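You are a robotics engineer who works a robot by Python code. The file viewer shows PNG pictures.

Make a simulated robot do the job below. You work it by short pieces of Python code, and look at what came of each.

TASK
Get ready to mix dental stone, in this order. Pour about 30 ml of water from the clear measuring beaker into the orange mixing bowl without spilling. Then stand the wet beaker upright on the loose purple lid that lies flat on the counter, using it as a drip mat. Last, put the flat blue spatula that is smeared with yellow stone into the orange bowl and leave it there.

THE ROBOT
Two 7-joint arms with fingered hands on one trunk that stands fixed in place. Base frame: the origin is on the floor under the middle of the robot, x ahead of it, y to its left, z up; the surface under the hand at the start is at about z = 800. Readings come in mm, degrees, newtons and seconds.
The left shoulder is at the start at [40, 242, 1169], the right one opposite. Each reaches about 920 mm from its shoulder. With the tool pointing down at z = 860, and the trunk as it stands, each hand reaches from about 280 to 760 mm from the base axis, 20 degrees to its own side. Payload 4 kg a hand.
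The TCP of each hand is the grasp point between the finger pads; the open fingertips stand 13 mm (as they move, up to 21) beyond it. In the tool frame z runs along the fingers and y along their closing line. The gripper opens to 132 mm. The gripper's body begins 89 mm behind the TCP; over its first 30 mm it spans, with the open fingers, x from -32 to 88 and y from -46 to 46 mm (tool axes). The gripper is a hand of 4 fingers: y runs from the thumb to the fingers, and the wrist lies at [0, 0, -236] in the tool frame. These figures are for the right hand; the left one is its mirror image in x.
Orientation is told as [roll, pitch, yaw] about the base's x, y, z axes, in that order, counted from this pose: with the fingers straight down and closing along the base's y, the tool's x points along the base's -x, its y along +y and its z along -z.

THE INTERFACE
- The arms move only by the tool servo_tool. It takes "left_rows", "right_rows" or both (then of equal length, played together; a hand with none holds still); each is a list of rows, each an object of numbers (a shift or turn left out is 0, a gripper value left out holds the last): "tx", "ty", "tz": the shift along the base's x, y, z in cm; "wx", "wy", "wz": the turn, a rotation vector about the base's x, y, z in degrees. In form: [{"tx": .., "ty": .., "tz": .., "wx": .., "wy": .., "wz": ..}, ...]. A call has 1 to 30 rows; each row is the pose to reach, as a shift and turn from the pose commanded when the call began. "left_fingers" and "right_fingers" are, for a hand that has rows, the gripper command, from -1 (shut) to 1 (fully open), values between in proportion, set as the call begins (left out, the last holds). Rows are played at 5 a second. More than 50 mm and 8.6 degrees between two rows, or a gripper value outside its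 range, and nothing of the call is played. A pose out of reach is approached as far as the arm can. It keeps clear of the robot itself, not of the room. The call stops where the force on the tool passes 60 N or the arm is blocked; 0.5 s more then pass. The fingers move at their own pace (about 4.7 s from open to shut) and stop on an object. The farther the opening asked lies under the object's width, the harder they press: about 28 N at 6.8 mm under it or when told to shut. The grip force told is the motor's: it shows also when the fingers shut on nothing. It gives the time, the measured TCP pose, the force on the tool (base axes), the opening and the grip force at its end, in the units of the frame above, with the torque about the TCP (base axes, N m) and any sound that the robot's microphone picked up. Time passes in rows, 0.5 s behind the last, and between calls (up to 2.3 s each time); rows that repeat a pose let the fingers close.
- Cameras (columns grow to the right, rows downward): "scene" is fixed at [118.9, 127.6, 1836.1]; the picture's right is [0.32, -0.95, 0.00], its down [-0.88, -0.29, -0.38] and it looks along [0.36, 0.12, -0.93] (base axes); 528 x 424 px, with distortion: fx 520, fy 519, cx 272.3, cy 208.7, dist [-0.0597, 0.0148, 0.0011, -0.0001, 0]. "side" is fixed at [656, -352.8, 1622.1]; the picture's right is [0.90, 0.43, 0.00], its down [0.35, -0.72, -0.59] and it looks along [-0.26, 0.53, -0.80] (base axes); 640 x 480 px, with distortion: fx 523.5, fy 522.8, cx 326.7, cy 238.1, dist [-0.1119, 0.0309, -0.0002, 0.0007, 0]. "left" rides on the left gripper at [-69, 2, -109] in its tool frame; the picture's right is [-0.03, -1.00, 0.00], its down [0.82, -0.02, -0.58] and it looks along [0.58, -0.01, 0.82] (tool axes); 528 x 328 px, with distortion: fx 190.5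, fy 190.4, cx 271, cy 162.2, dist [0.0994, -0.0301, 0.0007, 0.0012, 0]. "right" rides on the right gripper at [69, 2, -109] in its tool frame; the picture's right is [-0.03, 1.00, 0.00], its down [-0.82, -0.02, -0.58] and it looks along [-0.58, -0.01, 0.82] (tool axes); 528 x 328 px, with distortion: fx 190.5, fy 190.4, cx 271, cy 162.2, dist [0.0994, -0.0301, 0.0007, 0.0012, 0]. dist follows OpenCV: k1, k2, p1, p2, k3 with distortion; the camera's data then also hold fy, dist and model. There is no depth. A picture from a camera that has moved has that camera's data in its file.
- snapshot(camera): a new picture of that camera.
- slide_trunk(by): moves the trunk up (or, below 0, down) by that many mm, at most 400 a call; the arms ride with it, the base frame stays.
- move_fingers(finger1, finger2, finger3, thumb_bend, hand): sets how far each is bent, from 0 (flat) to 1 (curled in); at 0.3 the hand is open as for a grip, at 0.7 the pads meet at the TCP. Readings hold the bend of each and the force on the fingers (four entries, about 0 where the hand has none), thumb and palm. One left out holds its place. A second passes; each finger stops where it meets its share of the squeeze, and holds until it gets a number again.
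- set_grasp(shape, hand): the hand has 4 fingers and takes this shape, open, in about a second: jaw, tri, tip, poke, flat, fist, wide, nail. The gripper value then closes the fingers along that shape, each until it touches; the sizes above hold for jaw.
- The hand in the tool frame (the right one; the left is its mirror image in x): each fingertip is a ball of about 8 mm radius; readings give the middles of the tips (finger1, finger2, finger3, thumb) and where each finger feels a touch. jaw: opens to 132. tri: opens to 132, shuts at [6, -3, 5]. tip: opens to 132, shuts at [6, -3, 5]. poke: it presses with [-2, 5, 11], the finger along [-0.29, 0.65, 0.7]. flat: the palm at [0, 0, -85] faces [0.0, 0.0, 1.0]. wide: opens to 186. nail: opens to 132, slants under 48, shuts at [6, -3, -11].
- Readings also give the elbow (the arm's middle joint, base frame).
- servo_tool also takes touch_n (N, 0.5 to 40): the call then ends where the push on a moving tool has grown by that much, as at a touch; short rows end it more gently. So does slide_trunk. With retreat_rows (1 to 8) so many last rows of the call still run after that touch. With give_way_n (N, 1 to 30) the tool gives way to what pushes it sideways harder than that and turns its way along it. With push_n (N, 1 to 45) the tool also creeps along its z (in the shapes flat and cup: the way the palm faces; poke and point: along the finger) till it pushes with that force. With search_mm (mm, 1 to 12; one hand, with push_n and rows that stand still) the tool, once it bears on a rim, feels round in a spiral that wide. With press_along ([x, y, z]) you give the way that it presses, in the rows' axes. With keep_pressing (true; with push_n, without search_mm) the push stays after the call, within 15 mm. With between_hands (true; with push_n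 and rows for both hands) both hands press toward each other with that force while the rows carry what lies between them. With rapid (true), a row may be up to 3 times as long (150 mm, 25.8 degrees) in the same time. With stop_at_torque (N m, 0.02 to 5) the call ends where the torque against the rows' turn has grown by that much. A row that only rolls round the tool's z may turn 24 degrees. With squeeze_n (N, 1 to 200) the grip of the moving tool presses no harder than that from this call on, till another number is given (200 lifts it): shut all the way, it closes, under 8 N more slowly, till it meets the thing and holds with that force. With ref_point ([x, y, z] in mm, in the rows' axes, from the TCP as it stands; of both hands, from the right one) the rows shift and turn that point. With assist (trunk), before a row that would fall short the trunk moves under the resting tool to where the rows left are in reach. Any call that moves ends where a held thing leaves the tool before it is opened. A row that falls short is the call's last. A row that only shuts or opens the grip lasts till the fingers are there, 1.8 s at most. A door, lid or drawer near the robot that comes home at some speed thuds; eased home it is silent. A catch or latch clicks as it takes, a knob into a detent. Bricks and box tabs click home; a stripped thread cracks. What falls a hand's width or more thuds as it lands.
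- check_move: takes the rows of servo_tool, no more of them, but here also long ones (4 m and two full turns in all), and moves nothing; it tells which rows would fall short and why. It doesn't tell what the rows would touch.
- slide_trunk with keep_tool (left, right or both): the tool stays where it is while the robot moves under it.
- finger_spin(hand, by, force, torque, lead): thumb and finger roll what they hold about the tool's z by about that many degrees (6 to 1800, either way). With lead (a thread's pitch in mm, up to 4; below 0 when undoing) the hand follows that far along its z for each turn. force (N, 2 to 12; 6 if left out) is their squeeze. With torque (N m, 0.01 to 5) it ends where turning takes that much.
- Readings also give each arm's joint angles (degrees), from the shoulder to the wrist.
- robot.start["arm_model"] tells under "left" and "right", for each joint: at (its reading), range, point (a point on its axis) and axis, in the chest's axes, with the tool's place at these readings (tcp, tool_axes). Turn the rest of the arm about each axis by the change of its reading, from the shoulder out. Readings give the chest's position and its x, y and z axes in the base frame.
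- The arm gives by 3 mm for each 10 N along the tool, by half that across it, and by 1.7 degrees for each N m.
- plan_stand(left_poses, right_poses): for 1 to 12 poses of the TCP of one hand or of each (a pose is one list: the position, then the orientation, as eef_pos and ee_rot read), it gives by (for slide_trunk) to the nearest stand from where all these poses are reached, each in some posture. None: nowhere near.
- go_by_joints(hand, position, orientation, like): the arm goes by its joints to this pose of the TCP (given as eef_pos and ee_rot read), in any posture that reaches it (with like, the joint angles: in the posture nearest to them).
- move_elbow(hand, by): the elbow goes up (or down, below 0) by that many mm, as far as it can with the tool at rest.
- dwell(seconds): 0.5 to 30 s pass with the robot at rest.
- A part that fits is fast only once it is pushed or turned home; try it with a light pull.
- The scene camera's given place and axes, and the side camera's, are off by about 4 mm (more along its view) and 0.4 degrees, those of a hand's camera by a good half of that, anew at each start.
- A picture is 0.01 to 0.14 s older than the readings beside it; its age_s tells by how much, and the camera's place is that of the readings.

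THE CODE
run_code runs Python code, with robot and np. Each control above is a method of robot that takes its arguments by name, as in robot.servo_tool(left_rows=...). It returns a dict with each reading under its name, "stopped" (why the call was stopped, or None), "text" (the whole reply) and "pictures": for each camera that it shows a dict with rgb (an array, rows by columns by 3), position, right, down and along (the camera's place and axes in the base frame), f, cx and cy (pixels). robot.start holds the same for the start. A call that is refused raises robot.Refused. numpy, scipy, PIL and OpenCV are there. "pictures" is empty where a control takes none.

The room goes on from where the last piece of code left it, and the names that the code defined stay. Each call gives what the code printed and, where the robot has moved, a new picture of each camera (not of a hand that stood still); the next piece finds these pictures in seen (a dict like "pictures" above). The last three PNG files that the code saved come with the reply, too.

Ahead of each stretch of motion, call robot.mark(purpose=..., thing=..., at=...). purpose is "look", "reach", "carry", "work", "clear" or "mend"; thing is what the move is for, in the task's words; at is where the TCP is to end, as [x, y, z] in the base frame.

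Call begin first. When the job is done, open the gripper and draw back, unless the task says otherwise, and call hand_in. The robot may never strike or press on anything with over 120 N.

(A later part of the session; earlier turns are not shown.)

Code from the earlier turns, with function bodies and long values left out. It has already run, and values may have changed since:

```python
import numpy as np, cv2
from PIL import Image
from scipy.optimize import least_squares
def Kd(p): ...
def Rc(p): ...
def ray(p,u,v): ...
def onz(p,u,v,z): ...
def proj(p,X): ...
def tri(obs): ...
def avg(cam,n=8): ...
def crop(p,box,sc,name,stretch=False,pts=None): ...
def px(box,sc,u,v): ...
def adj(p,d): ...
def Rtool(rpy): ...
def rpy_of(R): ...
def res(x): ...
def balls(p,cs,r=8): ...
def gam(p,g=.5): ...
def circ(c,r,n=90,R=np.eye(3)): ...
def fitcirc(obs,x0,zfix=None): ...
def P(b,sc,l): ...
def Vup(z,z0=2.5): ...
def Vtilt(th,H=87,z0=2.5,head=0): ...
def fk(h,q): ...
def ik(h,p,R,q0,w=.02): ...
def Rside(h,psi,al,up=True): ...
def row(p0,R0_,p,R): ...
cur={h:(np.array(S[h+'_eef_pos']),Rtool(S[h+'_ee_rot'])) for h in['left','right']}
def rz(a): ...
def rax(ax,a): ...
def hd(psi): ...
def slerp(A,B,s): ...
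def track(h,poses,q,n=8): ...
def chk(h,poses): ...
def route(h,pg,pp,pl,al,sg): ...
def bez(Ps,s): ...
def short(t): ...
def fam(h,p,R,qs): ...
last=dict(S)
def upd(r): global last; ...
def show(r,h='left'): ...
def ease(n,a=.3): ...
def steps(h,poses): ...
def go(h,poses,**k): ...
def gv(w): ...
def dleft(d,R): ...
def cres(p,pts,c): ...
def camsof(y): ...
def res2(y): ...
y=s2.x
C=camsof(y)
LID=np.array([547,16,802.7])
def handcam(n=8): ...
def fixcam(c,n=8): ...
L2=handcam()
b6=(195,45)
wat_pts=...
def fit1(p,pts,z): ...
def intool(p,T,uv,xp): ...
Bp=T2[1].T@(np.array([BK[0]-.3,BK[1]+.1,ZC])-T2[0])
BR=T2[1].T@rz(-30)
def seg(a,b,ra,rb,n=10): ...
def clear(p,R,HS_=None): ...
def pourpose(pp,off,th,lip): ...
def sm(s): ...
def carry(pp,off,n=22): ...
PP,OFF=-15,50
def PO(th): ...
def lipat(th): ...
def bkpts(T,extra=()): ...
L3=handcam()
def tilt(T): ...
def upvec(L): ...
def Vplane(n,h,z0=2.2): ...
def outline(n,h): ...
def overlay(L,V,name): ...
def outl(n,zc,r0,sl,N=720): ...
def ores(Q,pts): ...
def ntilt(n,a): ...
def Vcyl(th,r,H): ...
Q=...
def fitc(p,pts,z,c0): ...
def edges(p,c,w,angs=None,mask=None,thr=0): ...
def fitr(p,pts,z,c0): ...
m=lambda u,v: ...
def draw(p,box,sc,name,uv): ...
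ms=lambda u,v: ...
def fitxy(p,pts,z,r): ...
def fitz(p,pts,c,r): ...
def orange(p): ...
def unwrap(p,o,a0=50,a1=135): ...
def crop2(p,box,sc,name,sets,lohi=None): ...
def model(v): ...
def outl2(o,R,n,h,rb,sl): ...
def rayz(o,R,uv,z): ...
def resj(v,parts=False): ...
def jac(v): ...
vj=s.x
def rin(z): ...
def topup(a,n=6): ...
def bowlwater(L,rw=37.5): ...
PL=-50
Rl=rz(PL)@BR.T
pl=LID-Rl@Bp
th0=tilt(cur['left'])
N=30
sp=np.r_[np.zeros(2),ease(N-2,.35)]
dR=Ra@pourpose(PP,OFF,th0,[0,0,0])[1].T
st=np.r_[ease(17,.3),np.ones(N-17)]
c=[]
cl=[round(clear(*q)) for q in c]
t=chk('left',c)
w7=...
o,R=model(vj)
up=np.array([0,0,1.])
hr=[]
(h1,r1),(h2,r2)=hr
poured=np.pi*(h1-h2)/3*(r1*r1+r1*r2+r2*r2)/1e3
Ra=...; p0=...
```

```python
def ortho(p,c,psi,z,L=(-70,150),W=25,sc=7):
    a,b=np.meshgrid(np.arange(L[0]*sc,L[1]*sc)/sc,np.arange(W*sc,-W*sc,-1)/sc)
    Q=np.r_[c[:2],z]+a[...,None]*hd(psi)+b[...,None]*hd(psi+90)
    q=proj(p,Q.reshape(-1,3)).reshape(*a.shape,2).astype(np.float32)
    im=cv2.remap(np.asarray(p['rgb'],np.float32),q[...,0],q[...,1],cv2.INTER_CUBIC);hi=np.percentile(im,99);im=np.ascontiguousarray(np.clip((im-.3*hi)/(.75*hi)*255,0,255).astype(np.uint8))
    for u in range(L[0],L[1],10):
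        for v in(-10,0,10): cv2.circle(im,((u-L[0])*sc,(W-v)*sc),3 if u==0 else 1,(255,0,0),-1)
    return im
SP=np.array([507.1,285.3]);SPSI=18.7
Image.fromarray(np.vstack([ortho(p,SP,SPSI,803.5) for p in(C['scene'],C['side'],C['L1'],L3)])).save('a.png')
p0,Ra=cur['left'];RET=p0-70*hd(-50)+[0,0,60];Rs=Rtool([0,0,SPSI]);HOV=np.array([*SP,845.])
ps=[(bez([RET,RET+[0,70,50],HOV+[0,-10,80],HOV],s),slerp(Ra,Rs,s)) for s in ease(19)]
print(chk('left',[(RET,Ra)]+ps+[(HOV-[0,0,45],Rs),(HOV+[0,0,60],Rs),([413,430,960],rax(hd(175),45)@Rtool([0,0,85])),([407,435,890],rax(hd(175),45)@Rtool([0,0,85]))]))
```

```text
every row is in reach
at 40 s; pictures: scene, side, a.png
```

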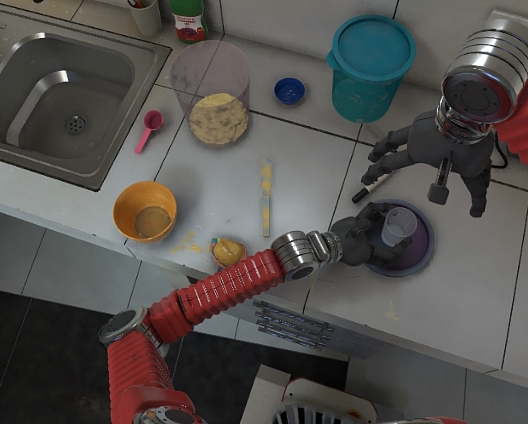

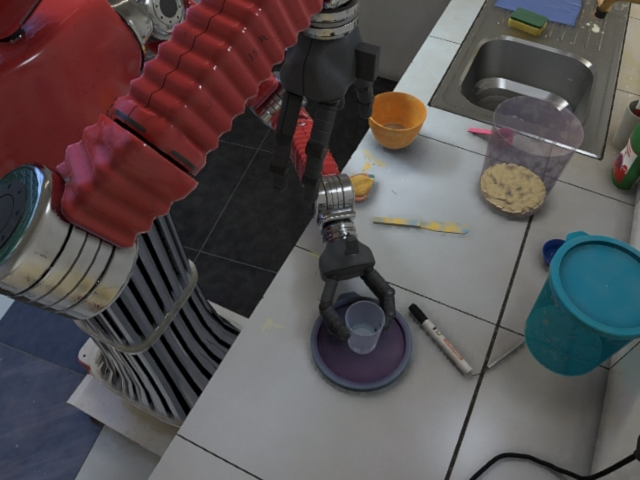

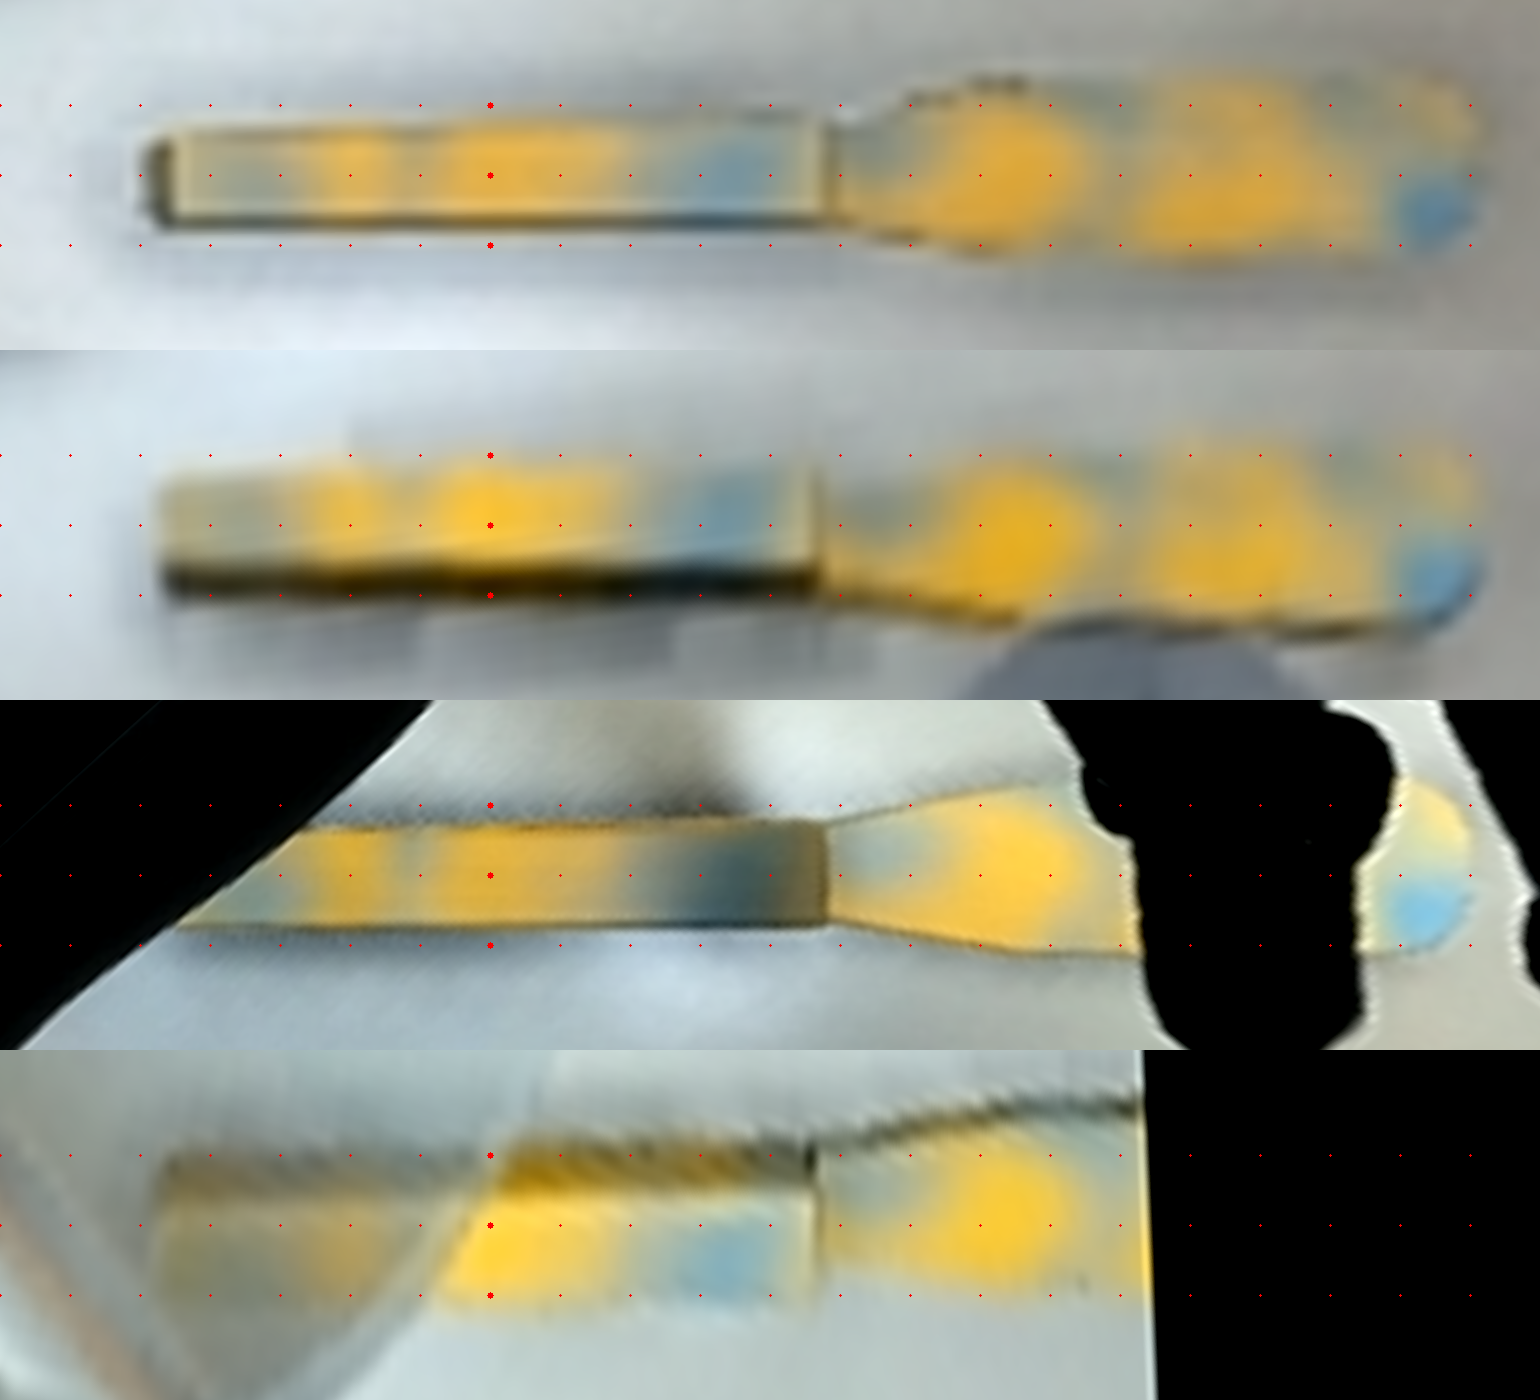

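```python
p0,Ra=cur['left'];RET=p0-78*hd(-50.5)+[0,0,58]
robot.mark(purpose='clear',thing='wet beaker on the purple lid',at=[float(v) for v in RET])
ps=[(p0,Ra)]*4+[(bez([p0,p0-40*hd(-50.5)+[0,0,12],RET],s),Ra) for s in ease(8,.45)]
r=go('left',ps,left_fingers=gv(92))
if not r['stopped']:
    robot.mark(purpose='reach',thing='flat blue spatula',at=[float(SP[0]),float(SP[1]),800.])
    r=upd(robot.set_grasp(shape='nail',hand='left'));show(r)
```

```text
t: 44.8
left_eef_pos: [493.2, 81.5, 904.4]
left_ee_rot: [0.3, -69.8, -50.8]
left_ft_force: [-0.5, 0.3, 0.2]
left_wrist_torque: [0.01, 0.02, -0.02]
left_width: 89.2
left_gripper_force: 0.0
left_shape: jaw
left_bend: [0.42, 0.42, 0.42, 0.43]
left_finger forces: [0.0, 0.1, 0.0, 0.0, 0.1, 0.1]
left_fingertips: [[-17.6, 54.4, 5.1], [16.9, 53.6, 5.3], [17.9, -53.0, 4.9], [-18.7, -54.2, 4.9]]
left_joint angles: [19.4, 46.7, -35.2, 126.8, -132.3, 34.2, -89.6]
left_elbow: [132.1, 485.6, 929.2]
left joints allow a turn about the tool's z of: [130.0, -210.0]
trunk travel left (down, up): [-396.0, 360.0]
chest position: [20.8, -0.3, 1169.0]
chest axes: [[0.9969, 0.0, -0.0781], [0.0, 1.0, -0.0001], [0.0781, 0.0001, 0.9969]]
t: 45.7
left_eef_pos: [493.4, 81.3, 904.2]
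left_ee_rot: [0.3, -69.8, -50.9]
left_ft_force: [0.3, -0.3, -0.4]
left_wrist_torque: [0.02, 0.0, 0.01]
left_width: 128.4
left_gripper_force: 0.1
left_shape: nail
left_bend: [0.3, 0.3, 0.3, 0.32]
left_finger forces: [0.0, 0.0, 0.0, 0.1, 0.0, 0.0]
left_fingertips: [[-18.3, 74.0, 4.7], [18.2, 73.0, 4.9], [18.2, -73.8, 5.3], [-19.1, -72.6, 4.9]]
left_joint angles: [19.5, 46.6, -35.2, 126.7, -132.3, 34.2, -89.7]
left_elbow: [132.1, 485.6, 929.2]
trunk travel left (down, up): [-396.0, 360.0]
chest position: [20.8, -0.4, 1169.0]
chest axes: [[0.9969, 0.0, -0.0781], [0.0, 1.0, 0.0], [0.0781, 0.0, 0.9969]]
at 46 s; pictures: scene, left, side
```

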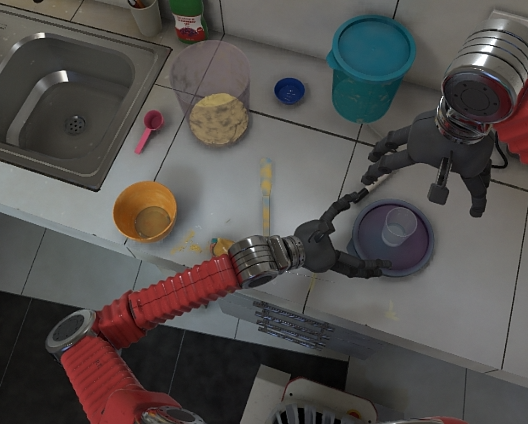

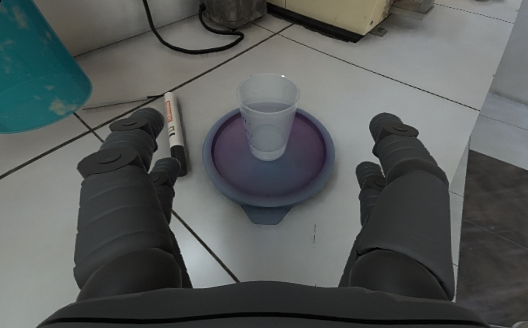

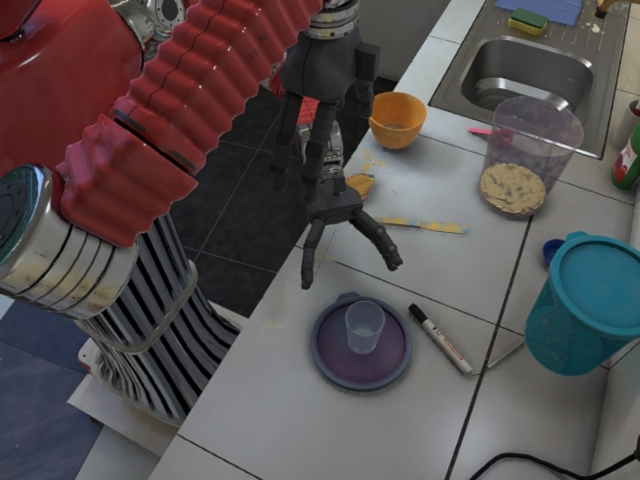

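```python
p0,Ra=cur['left'];SPSI=19.0;Rs=Rtool([0,0,SPSI]);HOV=np.array([*SP,838.])-6*hd(SPSI)
ps=[(bez([p0,p0+[-10,70,45],HOV+[0,-10,85],HOV],s),slerp(Ra,Rs,s)) for s in ease(20)]
t=chk('left',ps+[(HOV-[0,0,42],Rs)]);print(steps('left',ps),t)
if 'every row' in t:
    r=go('left',ps,left_fingers=gv(26));print(HOV)
    T8=cur['left'];L8=handcam()
    tp=T8[0]+np.array(last['left_fingertips'])@T8[1].T;print(tp.round(1))
    crop(gam(L8,.7),(0,0,528,328),3,'a.png',True,np.vstack([balls(L8,tp),[[*(SP+a*hd(SPSI)[:2]),804.5] for a in range(-46,48,4)]]))
```

```text
(np.float64(17.7), np.float64(6.5)) every row is in reach
t: 50.1
left_eef_pos: [502.8, 283.0, 838.0]
left_ee_rot: [0.2, -0.3, 19.2]
left_ft_force: [0.0, 0.5, 0.2]
left_wrist_torque: [0.03, -0.02, -0.01]
left_width: 26.1
left_gripper_force: 0.1
left_shape: nail
left_bend: [0.67, 0.67, 0.67, 0.51]
left_finger forces: [0.0, 0.0, 0.0, 0.1, 0.0, 0.0]
left_fingertips: [[-18.6, 20.6, -10.8], [18.3, 21.3, -11.0], [18.0, -20.4, -11.1], [-19.1, -20.7, -11.6]]
left_joint angles: [55.2, 47.6, -52.0, 103.1, -113.9, 101.8, -26.5]
left_elbow: [249.2, 488.4, 1021.6]
left joints allow a turn about the tool's z of: [150.0, -200.0]
trunk travel left (down, up): [-396.0, 360.0]
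chest position: [21.0, -0.5, 1169.6]
chest axes: [[0.997, 0.0, -0.0779], [0.0, 1.0, 0.0], [0.0779, 0.0, 0.997]]
[501.42688855 283.34659107 838.        ]
[[513.5 308.5 849. ]
 [478.5 297.  849. ]
 [492.5 257.8 848.9]
 [527.6 269.7 849.6]]
at 50 s; pictures: scene, left, side, a.png
```

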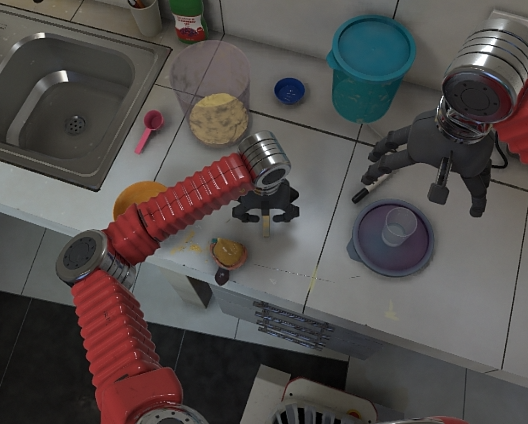

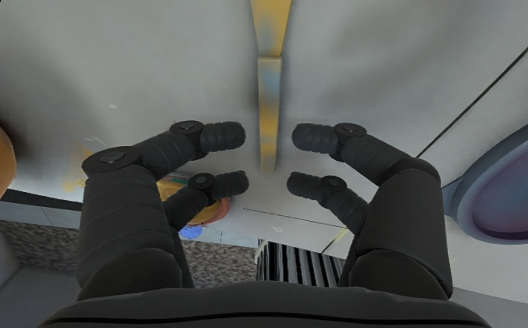

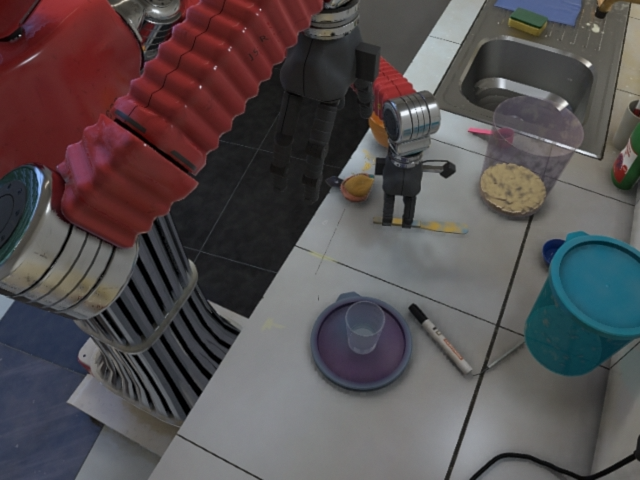

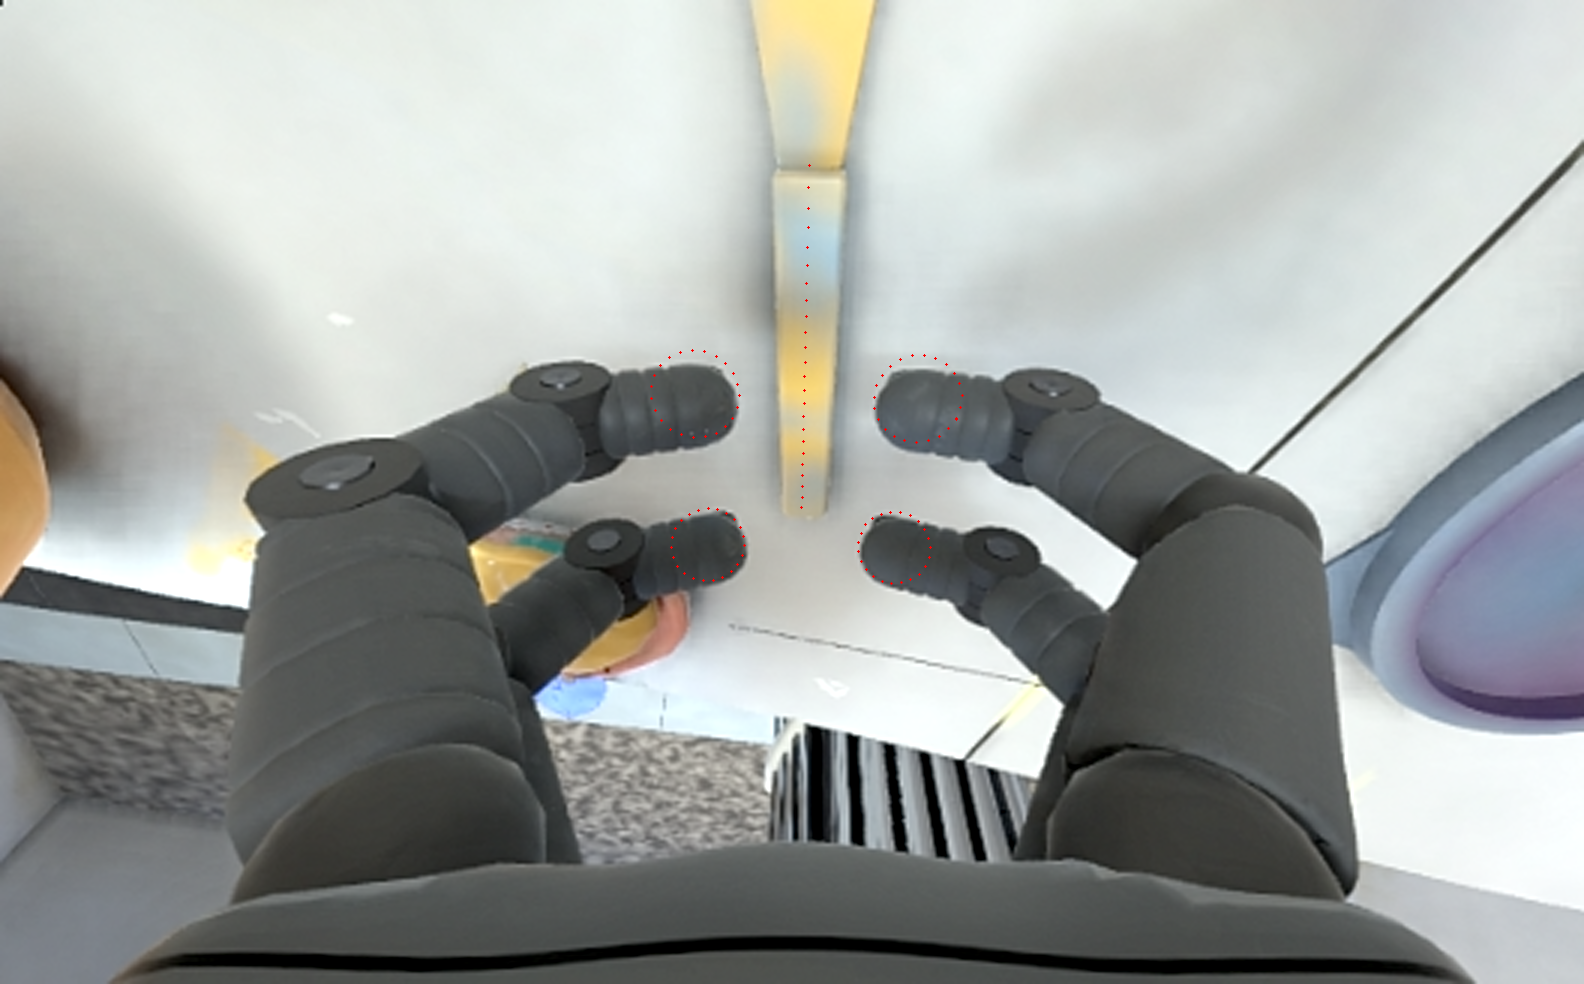

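```python
a=onz(L8,*px((0,0),3,810,175),804.5);b=onz(L8,*px((0,0),3,804,516),804.5);print(a,b,np.degrees(np.arctan2(*(a-b)[1::-1])))
mid=((a+b)/2)[:2]*.5+SP*.5
GS=np.r_[mid,799.5]-12*hd(SPSI);p0,Ra=cur['left']
robot.mark(purpose='reach',thing='flat blue spatula',at=[float(GS[0]),float(GS[1]),795.])
r=go('left',[(bez([p0,GS+[0,0,18],GS],s),slerp(Ra,Rs,s)) for s in ease(6,.45)],touch_n=3);print(GS)
r=upd(robot.servo_tool(left_rows=[{'tx':0}]*4,push_n=3));show(r)
```

```text
[548.98639351 299.41815715 804.5       ] [460.63207104 268.32467439 804.5       ] 19.387891744899285
t: 52.2
left_eef_pos: [493.7, 278.9, 797.7]
left_ee_rot: [0.3, 0.3, 19.1]
left_ft_force: [-0.2, 0.5, 1.1]
left_wrist_torque: [0.01, -0.02, 0.02]
left_width: 26.1
left_gripper_force: 0.0
left_shape: nail
left_bend: [0.67, 0.67, 0.67, 0.51]
left_finger forces: [0.1, 0.1, 0.1, 0.1, 0.0, 0.0]
left_fingertips: [[-18.6, 20.6, -10.8], [18.3, 21.3, -11.0], [18.0, -20.4, -11.1], [-19.1, -20.7, -11.6]]
left_joint angles: [51.7, 47.5, -53.7, 102.4, -116.3, 97.7, -26.8]
left_elbow: [238.5, 487.3, 1008.5]
left joints allow a turn about the tool's z of: [150.0, -210.0]
trunk travel left (down, up): [-396.0, 360.0]
chest position: [21.0, -0.4, 1169.6]
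chest axes: [[0.997, 0.0, -0.0779], [0.0, 1.0, 0.0], [0.0779, 0.0, 0.997]]
[494.60839323 280.67889003 799.5       ]
t: 53.5
left_eef_pos: [494.1, 279.7, 797.1]
left_ee_rot: [0.2, 0.2, 19.1]
left_ft_force: [0.5, -1.7, 3.4]
left_mean force: [0.26, 0.09, 1.92]
left_wrist_torque: [-0.02, -0.06, 0.01]
left_width: 26.6
left_gripper_force: 0.0
left_shape: nail
left_bend: [0.68, 0.68, 0.68, 0.52]
left_finger forces: [0.6, 0.5, 0.3, 0.1, 2.0, 0.0]
left_fingertips: [[-18.6, 20.6, -10.8], [18.3, 21.3, -11.0], [18.0, -20.4, -11.1], [-19.1, -20.7, -11.6]]
left_touch: [[-19.9, 16.8, -3.3], [17.7, 16.8, -3.2], -, [-17.7, -20.5, -3.5]]
left_joint angles: [51.5, 47.5, -53.7, 102.3, -116.5, 97.4, -26.9]
left_elbow: [238.5, 487.3, 1008.5]
left joints allow a turn about the tool's z of: [150.0, -210.0]
trunk travel left (down, up): [-396.0, 360.0]
chest position: [20.7, -0.5, 1169.6]
chest axes: [[0.997, 0.0, -0.0777], [0.0, 1.0, 0.0001], [0.0777, -0.0001, 0.997]]
at 54 s; pictures: scene, left, side
```

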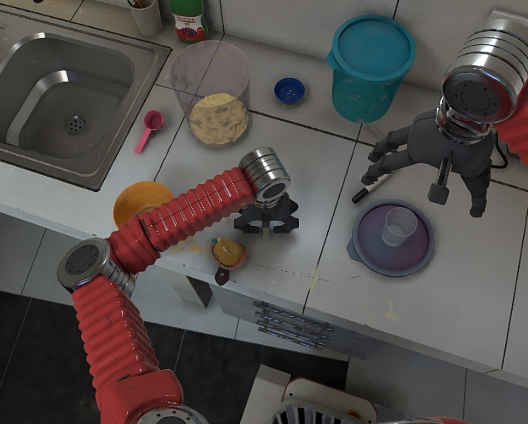

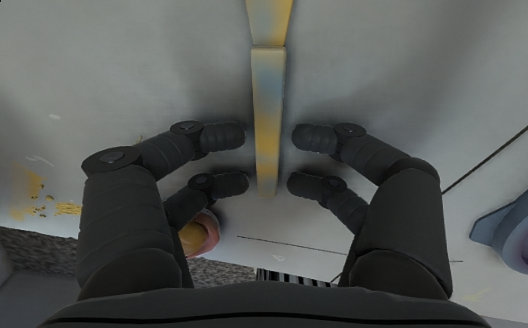

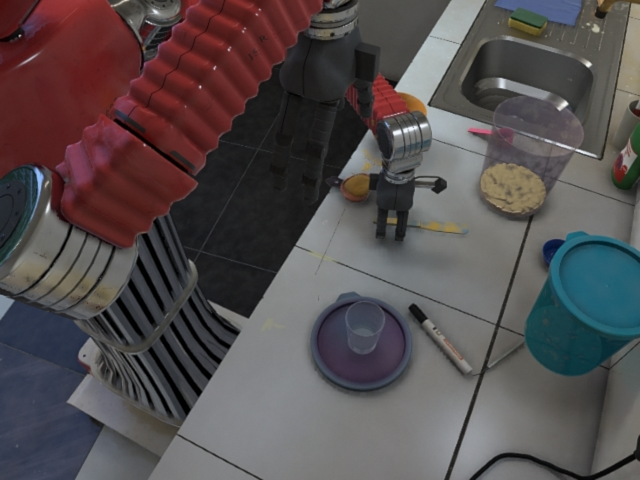

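```python
r=upd(robot.servo_tool(left_rows=[{'tx':0}]*3,left_fingers=-1,squeeze_n=5,push_n=3));show(r)
T9=cur['left'];L9=handcam();crop(gam(L9,.7),(160,0,380,230),5,'a.png',True)
if 7<r['left_width']<17 and r['left_gripper_force']>3.5:
    p0,Ra=cur['left']
    robot.mark(purpose='carry',thing='flat blue spatula into the orange bowl',at=[405.,425.,905.])
    r=go('left',[(p0+[0,0,d],Ra) for d in(4,11,19,27,35,43)])
    T10=cur['left'];L10=handcam();crop(gam(L10,.7),(160,0,380,230),5,'b.png',True)
    SD10=fixcam('side');crop(SD10,(340,150,500,260),8,'c.png',True)
```

```text
t: 55.0
left_eef_pos: [494.7, 280.2, 795.9]
left_ee_rot: [0.3, 0.2, 19.1]
left_ft_force: [0.5, 0.6, 2.3]
left_mean force: [0.15, 0.32, 1.96]
left_wrist_torque: [0.02, -0.01, -0.02]
left_width: 13.2
left_gripper_force: 5.1
left_shape: nail
left_bend: [0.73, 0.73, 0.72, 0.55]
left_finger forces: [3.2, 4.3, 4.7, 0.0, 3.0, 0.0]
left_fingertips: [[-18.1, 13.5, -12.8], [18.2, 12.5, -11.2], [18.2, -14.2, -12.1], [-19.5, -15.1, -12.4]]
left_touch: [[-18.3, 6.7, -11.2], [17.5, 7.3, -10.8], [17.7, -9.3, -10.2], [-18.4, -8.7, -11.4]]
left_joint angles: [51.5, 47.4, -53.8, 102.2, -116.5, 97.4, -26.9]
left_elbow: [241.8, 485.0, 1006.5]
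left joints allow a turn about the tool's z of: [150.0, -210.0]
trunk travel left (down, up): [-396.0, 360.0]
chest position: [20.8, -0.4, 1169.6]
chest axes: [[0.997, 0.0, -0.0778], [0.0, 1.0, 0.0], [0.0778, 0.0, 0.997]]
t: 56.7
left_eef_pos: [492.9, 280.9, 838.7]
left_ee_rot: [0.3, 0.2, 19.1]
left_ft_force: [0.9, -0.4, -0.4]
left_wrist_torque: [-0.02, 0.02, -0.01]
left_width: 12.9
left_gripper_force: 4.7
left_shape: nail
left_bend: [0.72, 0.73, 0.72, 0.55]
left_finger forces: [2.6, 3.8, 3.8, 0.0, 2.4, 0.1]
left_fingertips: [[-18.1, 13.5, -12.8], [18.0, 13.3, -11.1], [17.5, -14.0, -10.7], [-19.5, -15.1, -12.4]]
left_touch: [[-18.2, 7.3, -12.4], [17.9, 7.3, -10.9], [18.3, -7.4, -11.1], [-19.5, -9.5, -11.6]]
left_joint angles: [54.9, 48.1, -52.2, 104.6, -113.2, 101.9, -25.4]
left_elbow: [246.5, 488.3, 1024.6]
left joints allow a turn about the tool's z of: [150.0, -200.0]
trunk travel left (down, up): [-396.0, 360.0]
chest position: [20.9, -0.3, 1169.6]
chest axes: [[0.997, 0.0, -0.0779], [0.0, 1.0, -0.0001], [0.0779, 0.0001, 0.997]]
at 57 s; pictures: scene, left, side, a.png, b.png, c.png
```

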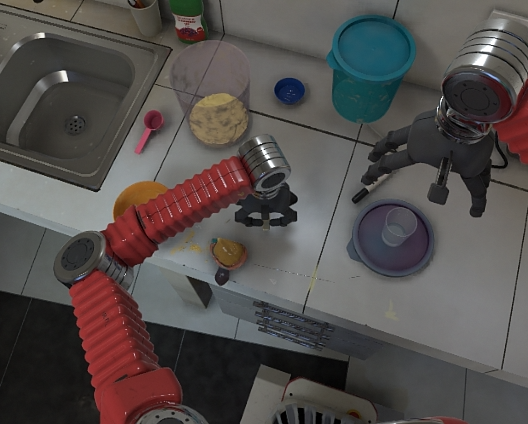

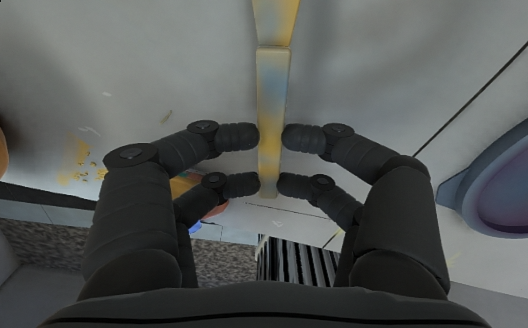

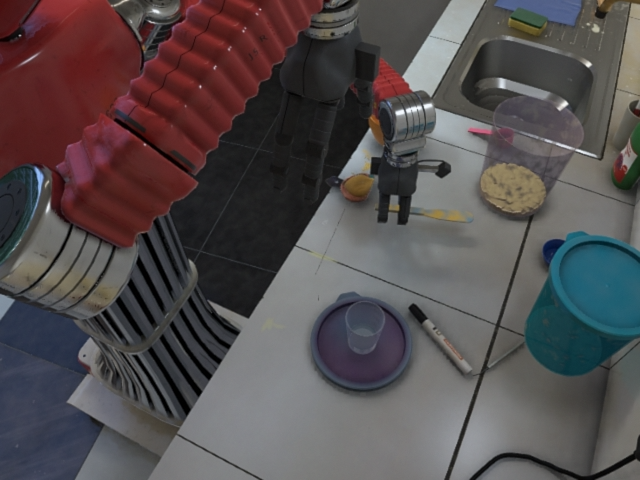

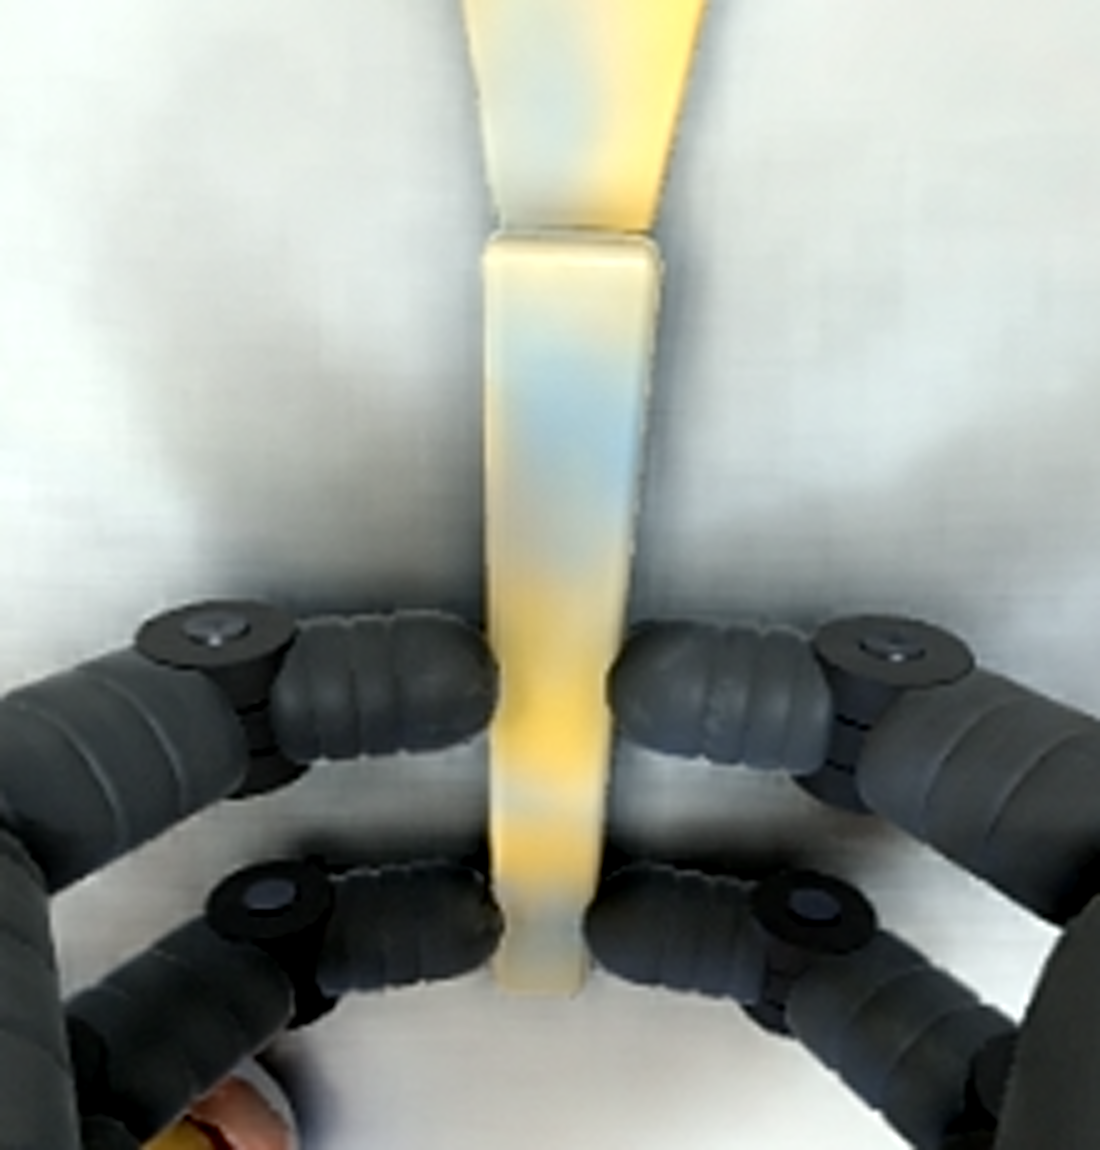

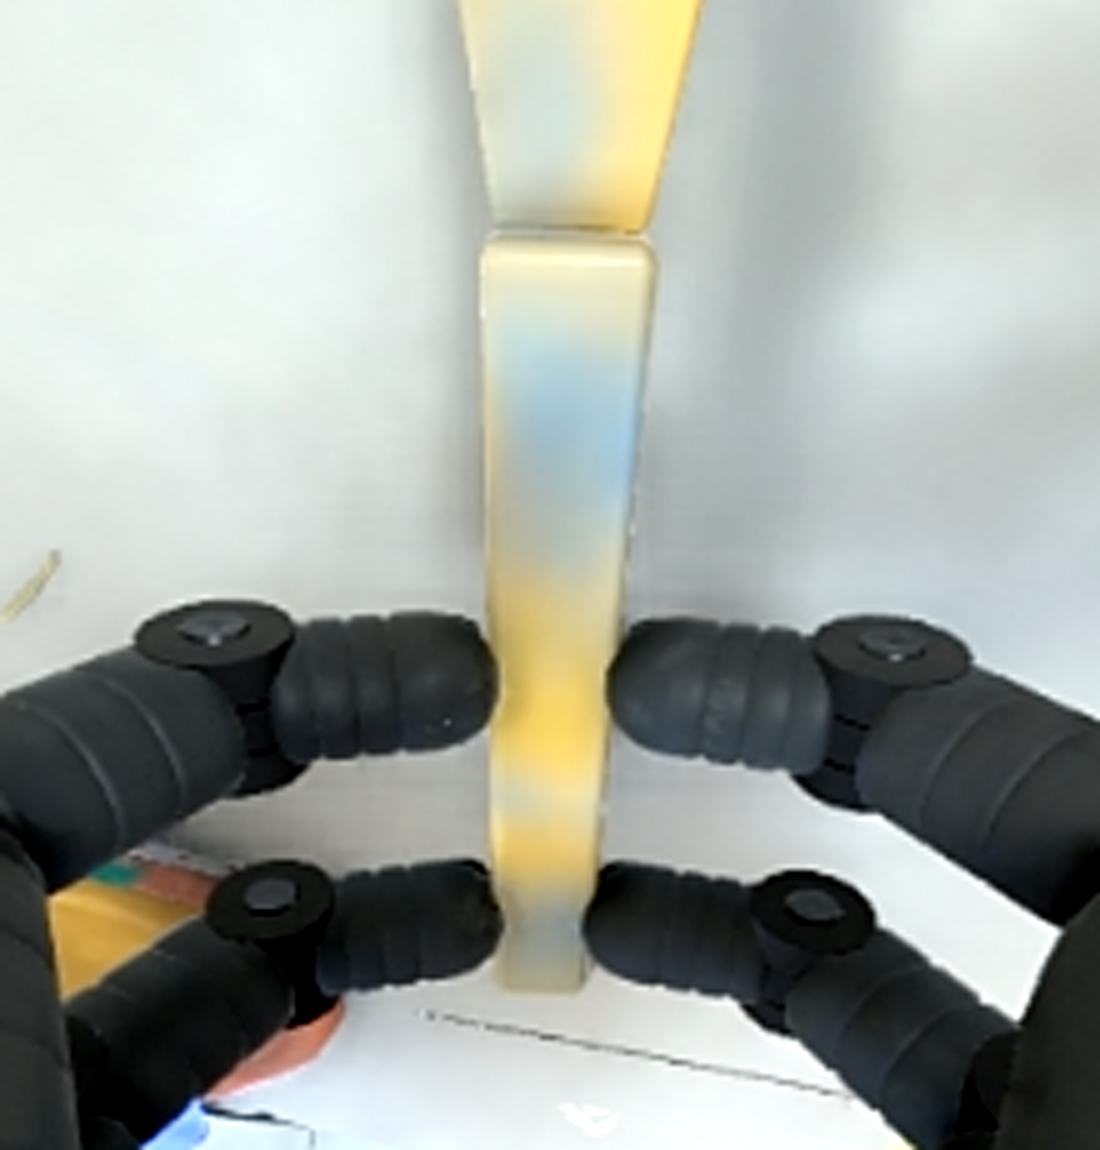

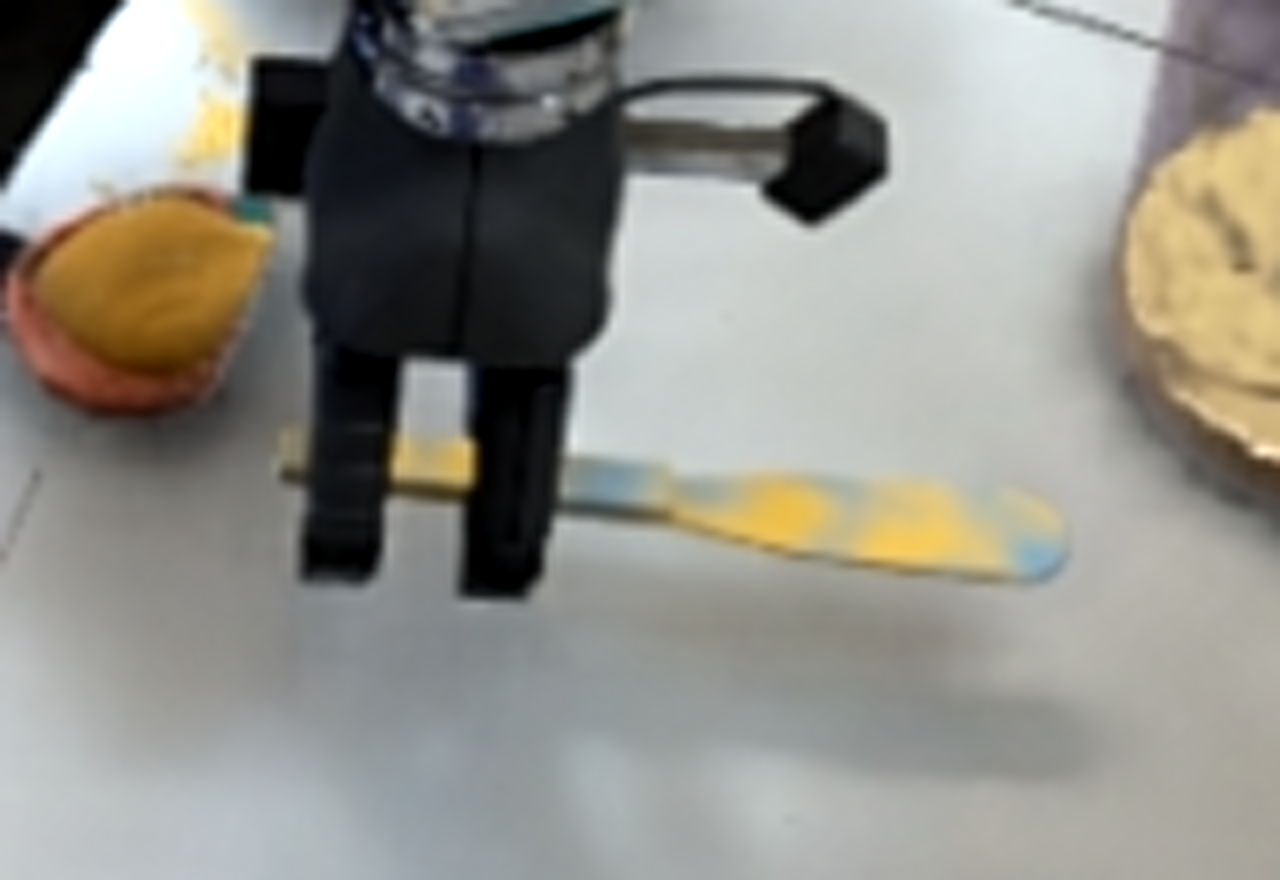

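```python
T=cur['left'];o_,r_=ray(SD10,*px((340,150),8,1070,533))
for z in(841,843,845): print(z,(T[1].T@(o_+r_*(z-2-o_[2])/r_[2]+[0,0,2]-T[0])).round(1))
print(intool.__name__,[ (T10[1].T@(onz(L10,*px((160,0),5,*uv),T10[0][2]+11)-T10[0])).round(1) for uv in[(569,250),(540,990)]])
TIP=np.array([-153.5,-2,-5.])
BC=np.array([411.8,506.6,0]);ZR=885.0
prof=[(0,805),(15,805),(28.85,805),(33,808.6),(38,812.8),(42,819.5),(46.5,831.5),(50.5,841.5),(53.5,851.5),(56,862),(58,872),(60.3,884),(61,ZR),(63,ZR),(64,883),(61.5,872),(57.5,852),(50,832)]
pr=np.array(prof);ss=np.linspace(0,len(pr)-1,70);pr=np.c_[np.interp(ss,range(len(pr)),pr[:,0]),np.interp(ss,range(len(pr)),pr[:,1])]
from scipy.spatial import cKDTree
KT=cKDTree(np.vstack([circ(BC+[0,0,z],rr,240) for rr,z in pr]))
SPT=[[xx,yy-1,-3.3] for xx in np.arange(-59,36,1.) for yy in(-7,0,7)]+[[xx,yy-2,-4] for xx in np.arange(-141,-80,3.) for yy in(-12.5,0,12.5)]+[[-141-12.5*np.cos(a),12.5*np.sin(a)-2,-4] for a in np.linspace(-1.5,1.5,13)]
SPT=np.array(SPT);isb=SPT[:,0]<-70
HN=[]
for sx in(-18,18):
    for sy in(-1,1): HN+=seg([sx,14*sy,-11.5],[sx,44*sy,-16],8,10)+seg([sx,44*sy,-16],[sx,56*sy,-50],10,14)+seg([sx,56*sy,-50],[sx,33*sy,-92],14,17)
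HN=np.array(HN+[np.array([-72,2,-112,22])])
def clr2(p,R):
    d=KT.query(p+SPT@R.T)[0];return round(d[isb].min(),1),round(d[~isb].min(),1),round((KT.query(p+HN[:,:3]@R.T)[0]-HN[:,3]).min(),1)
HB=88
def spR(psi,a): return rax(hd(psi+90),a)@Rtool([0,0,psi])
def sppose(tip,psi,a): R=spR(psi,a);return np.array(tip)-R@TIP,R
for rr,z,a in[(28,807.5,41.5),(28,807.5,42.5),(30,809,41),(30,809,41.7),(32,811,40)]: print(rr,z,a,clr2(*sppose(BC+rr*hd(HB)+[0,0,z],HB,a)))
tipF=BC+29*hd(HB)+[0,0,808];tipP=tipF-12*hd(HB)+[0,0,20];tip0=T[0]+T[1]@TIP
dR=T[1]@spR(SPSI,0).T
ps=[]
for s in ease(22,.35):
    R=slerp(dR,np.eye(3),s)@spR(SPSI+(HB-SPSI)*np.sin(s*np.pi/2),43*sm(s))
    ps.append((bez([tip0,tip0+[-55,70,100],tipP-55*hd(HB)+[10,0,115],tipP],s)-R@TIP,R))
print(steps('left',ps),chk('left',ps+[sppose(tipF,HB,42)]))
for q in ps[::2]+ps[-1:]: print(q[0].round(),(q[0]+q[1]@TIP).round(),[float(v) for v in clr2(*q)])
```

```text
841 [-159.6    0.4   -2.9]
843 [-159.    -1.3   -4.9]
845 [-158.5   -3.    -6.9]
intool [array([-59.8,  -3.2, -11.2]), array([ 31.5,  -2.1, -10.9])]
28 807.5 41.5 (np.float64(2.1), np.float64(0.4), np.float64(10.7))
28 807.5 42.5 (np.float64(2.1), np.float64(1.2), np.float64(11.7))
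30 809 41 (np.float64(2.1), np.float64(0.7), np.float64(10.9))
30 809 41.7 (np.float64(2.2), np.float64(2.0), np.float64(11.7))
32 811 40 (np.float64(2.3), np.float64(1.3), np.float64(11.1))
(np.float64(18.7), np.float64(7.3)) every row is in reach
[493. 281. 839.] [638. 330. 844.] [184.2, 174.6, 107.2]
[490. 279. 850.] [632. 337. 854.] [177.3, 173.1, 108.0]
[484. 275. 874.] [615. 354. 874.] [161.5, 165.2, 112.7]
[474. 273. 909.] [585. 379. 897.] [137.0, 150.6, 123.8]
[463. 281. 942.] [547. 406. 912.] [98.5, 135.8, 131.0]
[452. 299. 968.] [508. 432. 916.] [59.8, 119.0, 131.0]
[438. 326. 981.] [471. 458. 909.] [25.8, 97.9, 122.0]
[424. 358. 979.] [441. 482. 890.] [13.6, 71.3, 102.9]
[413. 385. 961.] [421. 504. 864.] [18.3, 41.6, 74.0]
[408. 402. 941.] [414. 518. 840.] [15.9, 18.0, 48.3]
[406. 408. 930.] [412. 523. 829.] [19.5, 9.8, 36.1]
[406. 408. 929.] [412. 524. 828.] [19.8, 9.5, 35.2]
at 57 s; pictures: scene, side
```

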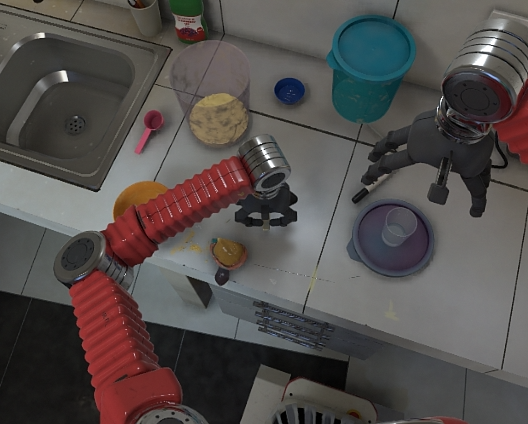

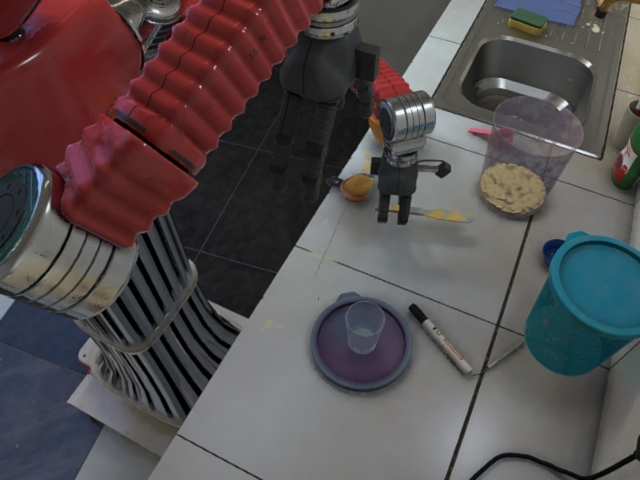

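```python
TIP=np.array([-155,-2.5,-5.]);SPT[isb,0]-=1.5
tip0=T[0]+T[1]@TIP;ps=[]
for s in ease(22,.35):
    R=slerp(dR,np.eye(3),s)@spR(SPSI+(HB-SPSI)*np.sin(s*np.pi/2),43*sm(s))
    ps.append((bez([tip0,tip0+[-65,70,105],tipP-50*hd(HB)+[0,0,130],tipP],s)-R@TIP,R))
t=chk('left',ps+[sppose(tipF,HB,42)]);cl=np.min([clr2(*q) for q in ps],0);print(steps('left',ps),t,cl)
if 'every row' in t and cl.min()>7:
    robot.mark(purpose='carry',thing='flat blue spatula into the orange bowl',at=[float(v) for v in sppose(tipF,HB,42)[0]])
    r=go('left',ps);print(ps[-1][0],rpy_of(ps[-1][1]))
    T11=cur['left'];L11=handcam();SC11=fixcam('scene');SD11=fixcam('side')
    Q=T11[0]+SPT[::2]@T11[1].T
    crop(gam(L11,.7),(0,0,528,328),3,'a.png',True,np.vstack([Q,circ(BC+[0,0,ZR],63.8)]))
    crop(gam(SC11,.7),(95,160,215,270),9,'b.png',True,Q[-40:]-[0,0,2])
    crop(gam(SD11,.7),(350,70,470,180),9,'c.png',True)
```

```text
(np.float64(20.1), np.float64(7.3)) every row is in reach [17.3  9.4 36.5]
t: 61.3
left_eef_pos: [406.2, 406.3, 930.1]
left_ee_rot: [-0.3, 42.7, 87.9]
left_ft_force: [-0.3, -1.1, -0.7]
left_wrist_torque: [-0.04, 0.0, -0.01]
left_width: 12.5
left_gripper_force: 5.1
left_shape: nail
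left_bend: [0.73, 0.73, 0.72, 0.55]
left_finger forces: [2.5, 3.7, 3.9, 0.1, 2.2, 0.0]
left_fingertips: [[-18.1, 13.5, -12.8], [18.0, 13.3, -11.1], [17.5, -14.0, -10.7], [-18.6, -14.5, -11.0]]
left_touch: [[-18.1, 6.1, -12.2], [16.9, 6.5, -10.9], [17.9, -8.2, -10.8], [-18.9, -8.8, -10.1]]
left_joint angles: [47.4, 86.4, -50.7, 97.3, -50.5, 78.7, 1.0]
left_elbow: [86.5, 594.8, 1146.3]
left joints allow a turn about the tool's z of: [170.0, -170.0]
trunk travel left (down, up): [-396.0, 360.0]
chest position: [20.9, -0.3, 1169.2]
chest axes: [[0.997, 0.0, -0.078], [0.0, 1.0, -0.0001], [0.078, 0.0001, 0.997]]
[405.81960658 406.97821027 930.0529773 ] [ 0. 43. 88.]
Traceback (most recent call last):
  File "code44", line 13, in <module>
    crop(gam(L11,.7),(0,0,528,328),3,'a.png',True,np.vstack([Q,circ(BC+[0,0,ZR],63.8)]))
    ~~~~^^^^^^^^^^^^^^^^^^^^^^^^^^^^^^^^^^^^^^^^^^^^^^^^^^^^^^^^^^^^^^^^^^^^^^^^^^^^^^^^
  File "code2", line 36, in crop
    cv2.circle(a,(int(round((q[0]-box[0]+.5)*sc-.5)),int(round((q[1]-box[1]+.5)*sc-.5))),1,(255,0,0),-1)
    ~~~~~~~~~~^^^^^^^^^^^^^^^^^^^^^^^^^^^^^^^^^^^^^^^^^^^^^^^^^^^^^^^^^^^^^^^^^^^^^^^^^^^^^^^^^^^^^^^^^^
cv2.error: OpenCV(4.12.0) :-1: error: (-5:Bad argument) in function 'circle'
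> Overload resolution failed:
>  - Can't parse 'center'. Sequence item with index 0 has a wrong type
>  - Can't parse 'center'. Sequence item with index 0 has a wrong type
at 61 s; pictures: scene, left, side
```

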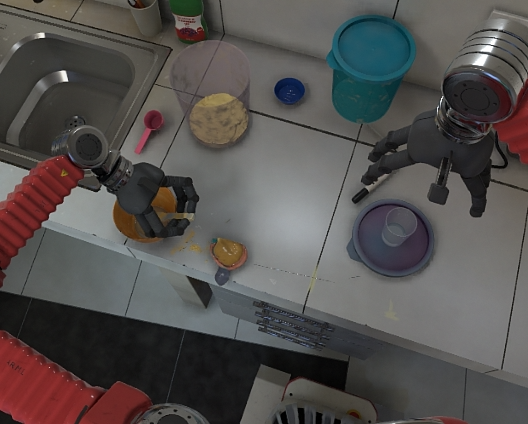

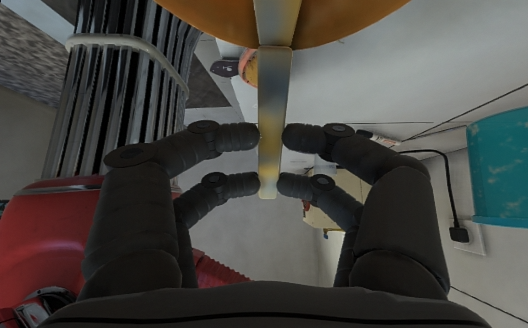

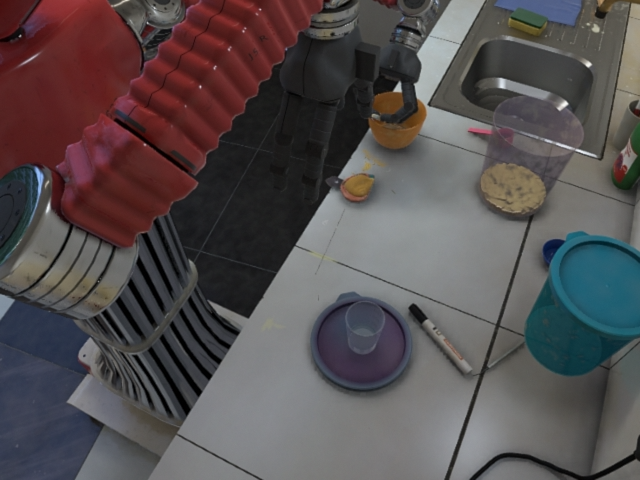

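```python
def vis(p,Q):
    d=(Q-p['position'])@Rc(p).T;return Q[d[:,2]/np.linalg.norm(d,axis=1)>.55]
crop(gam(L11,.7),(100,0,450,230),4,'a.png',True,vis(L11,np.vstack([Q,circ(BC+[0,0,ZR],63.8)])))
RT=adj(avg('right'),y[12:18])
crop(gam(RT,.7),(408,0,528,100),9,'b.png',True,Q-[0,0,2])
crop(gam(SD11,.7),(350,70,470,180),9,'c.png',True)
```

```text
at 61 s; pictures: a.png, b.png, c.png
```

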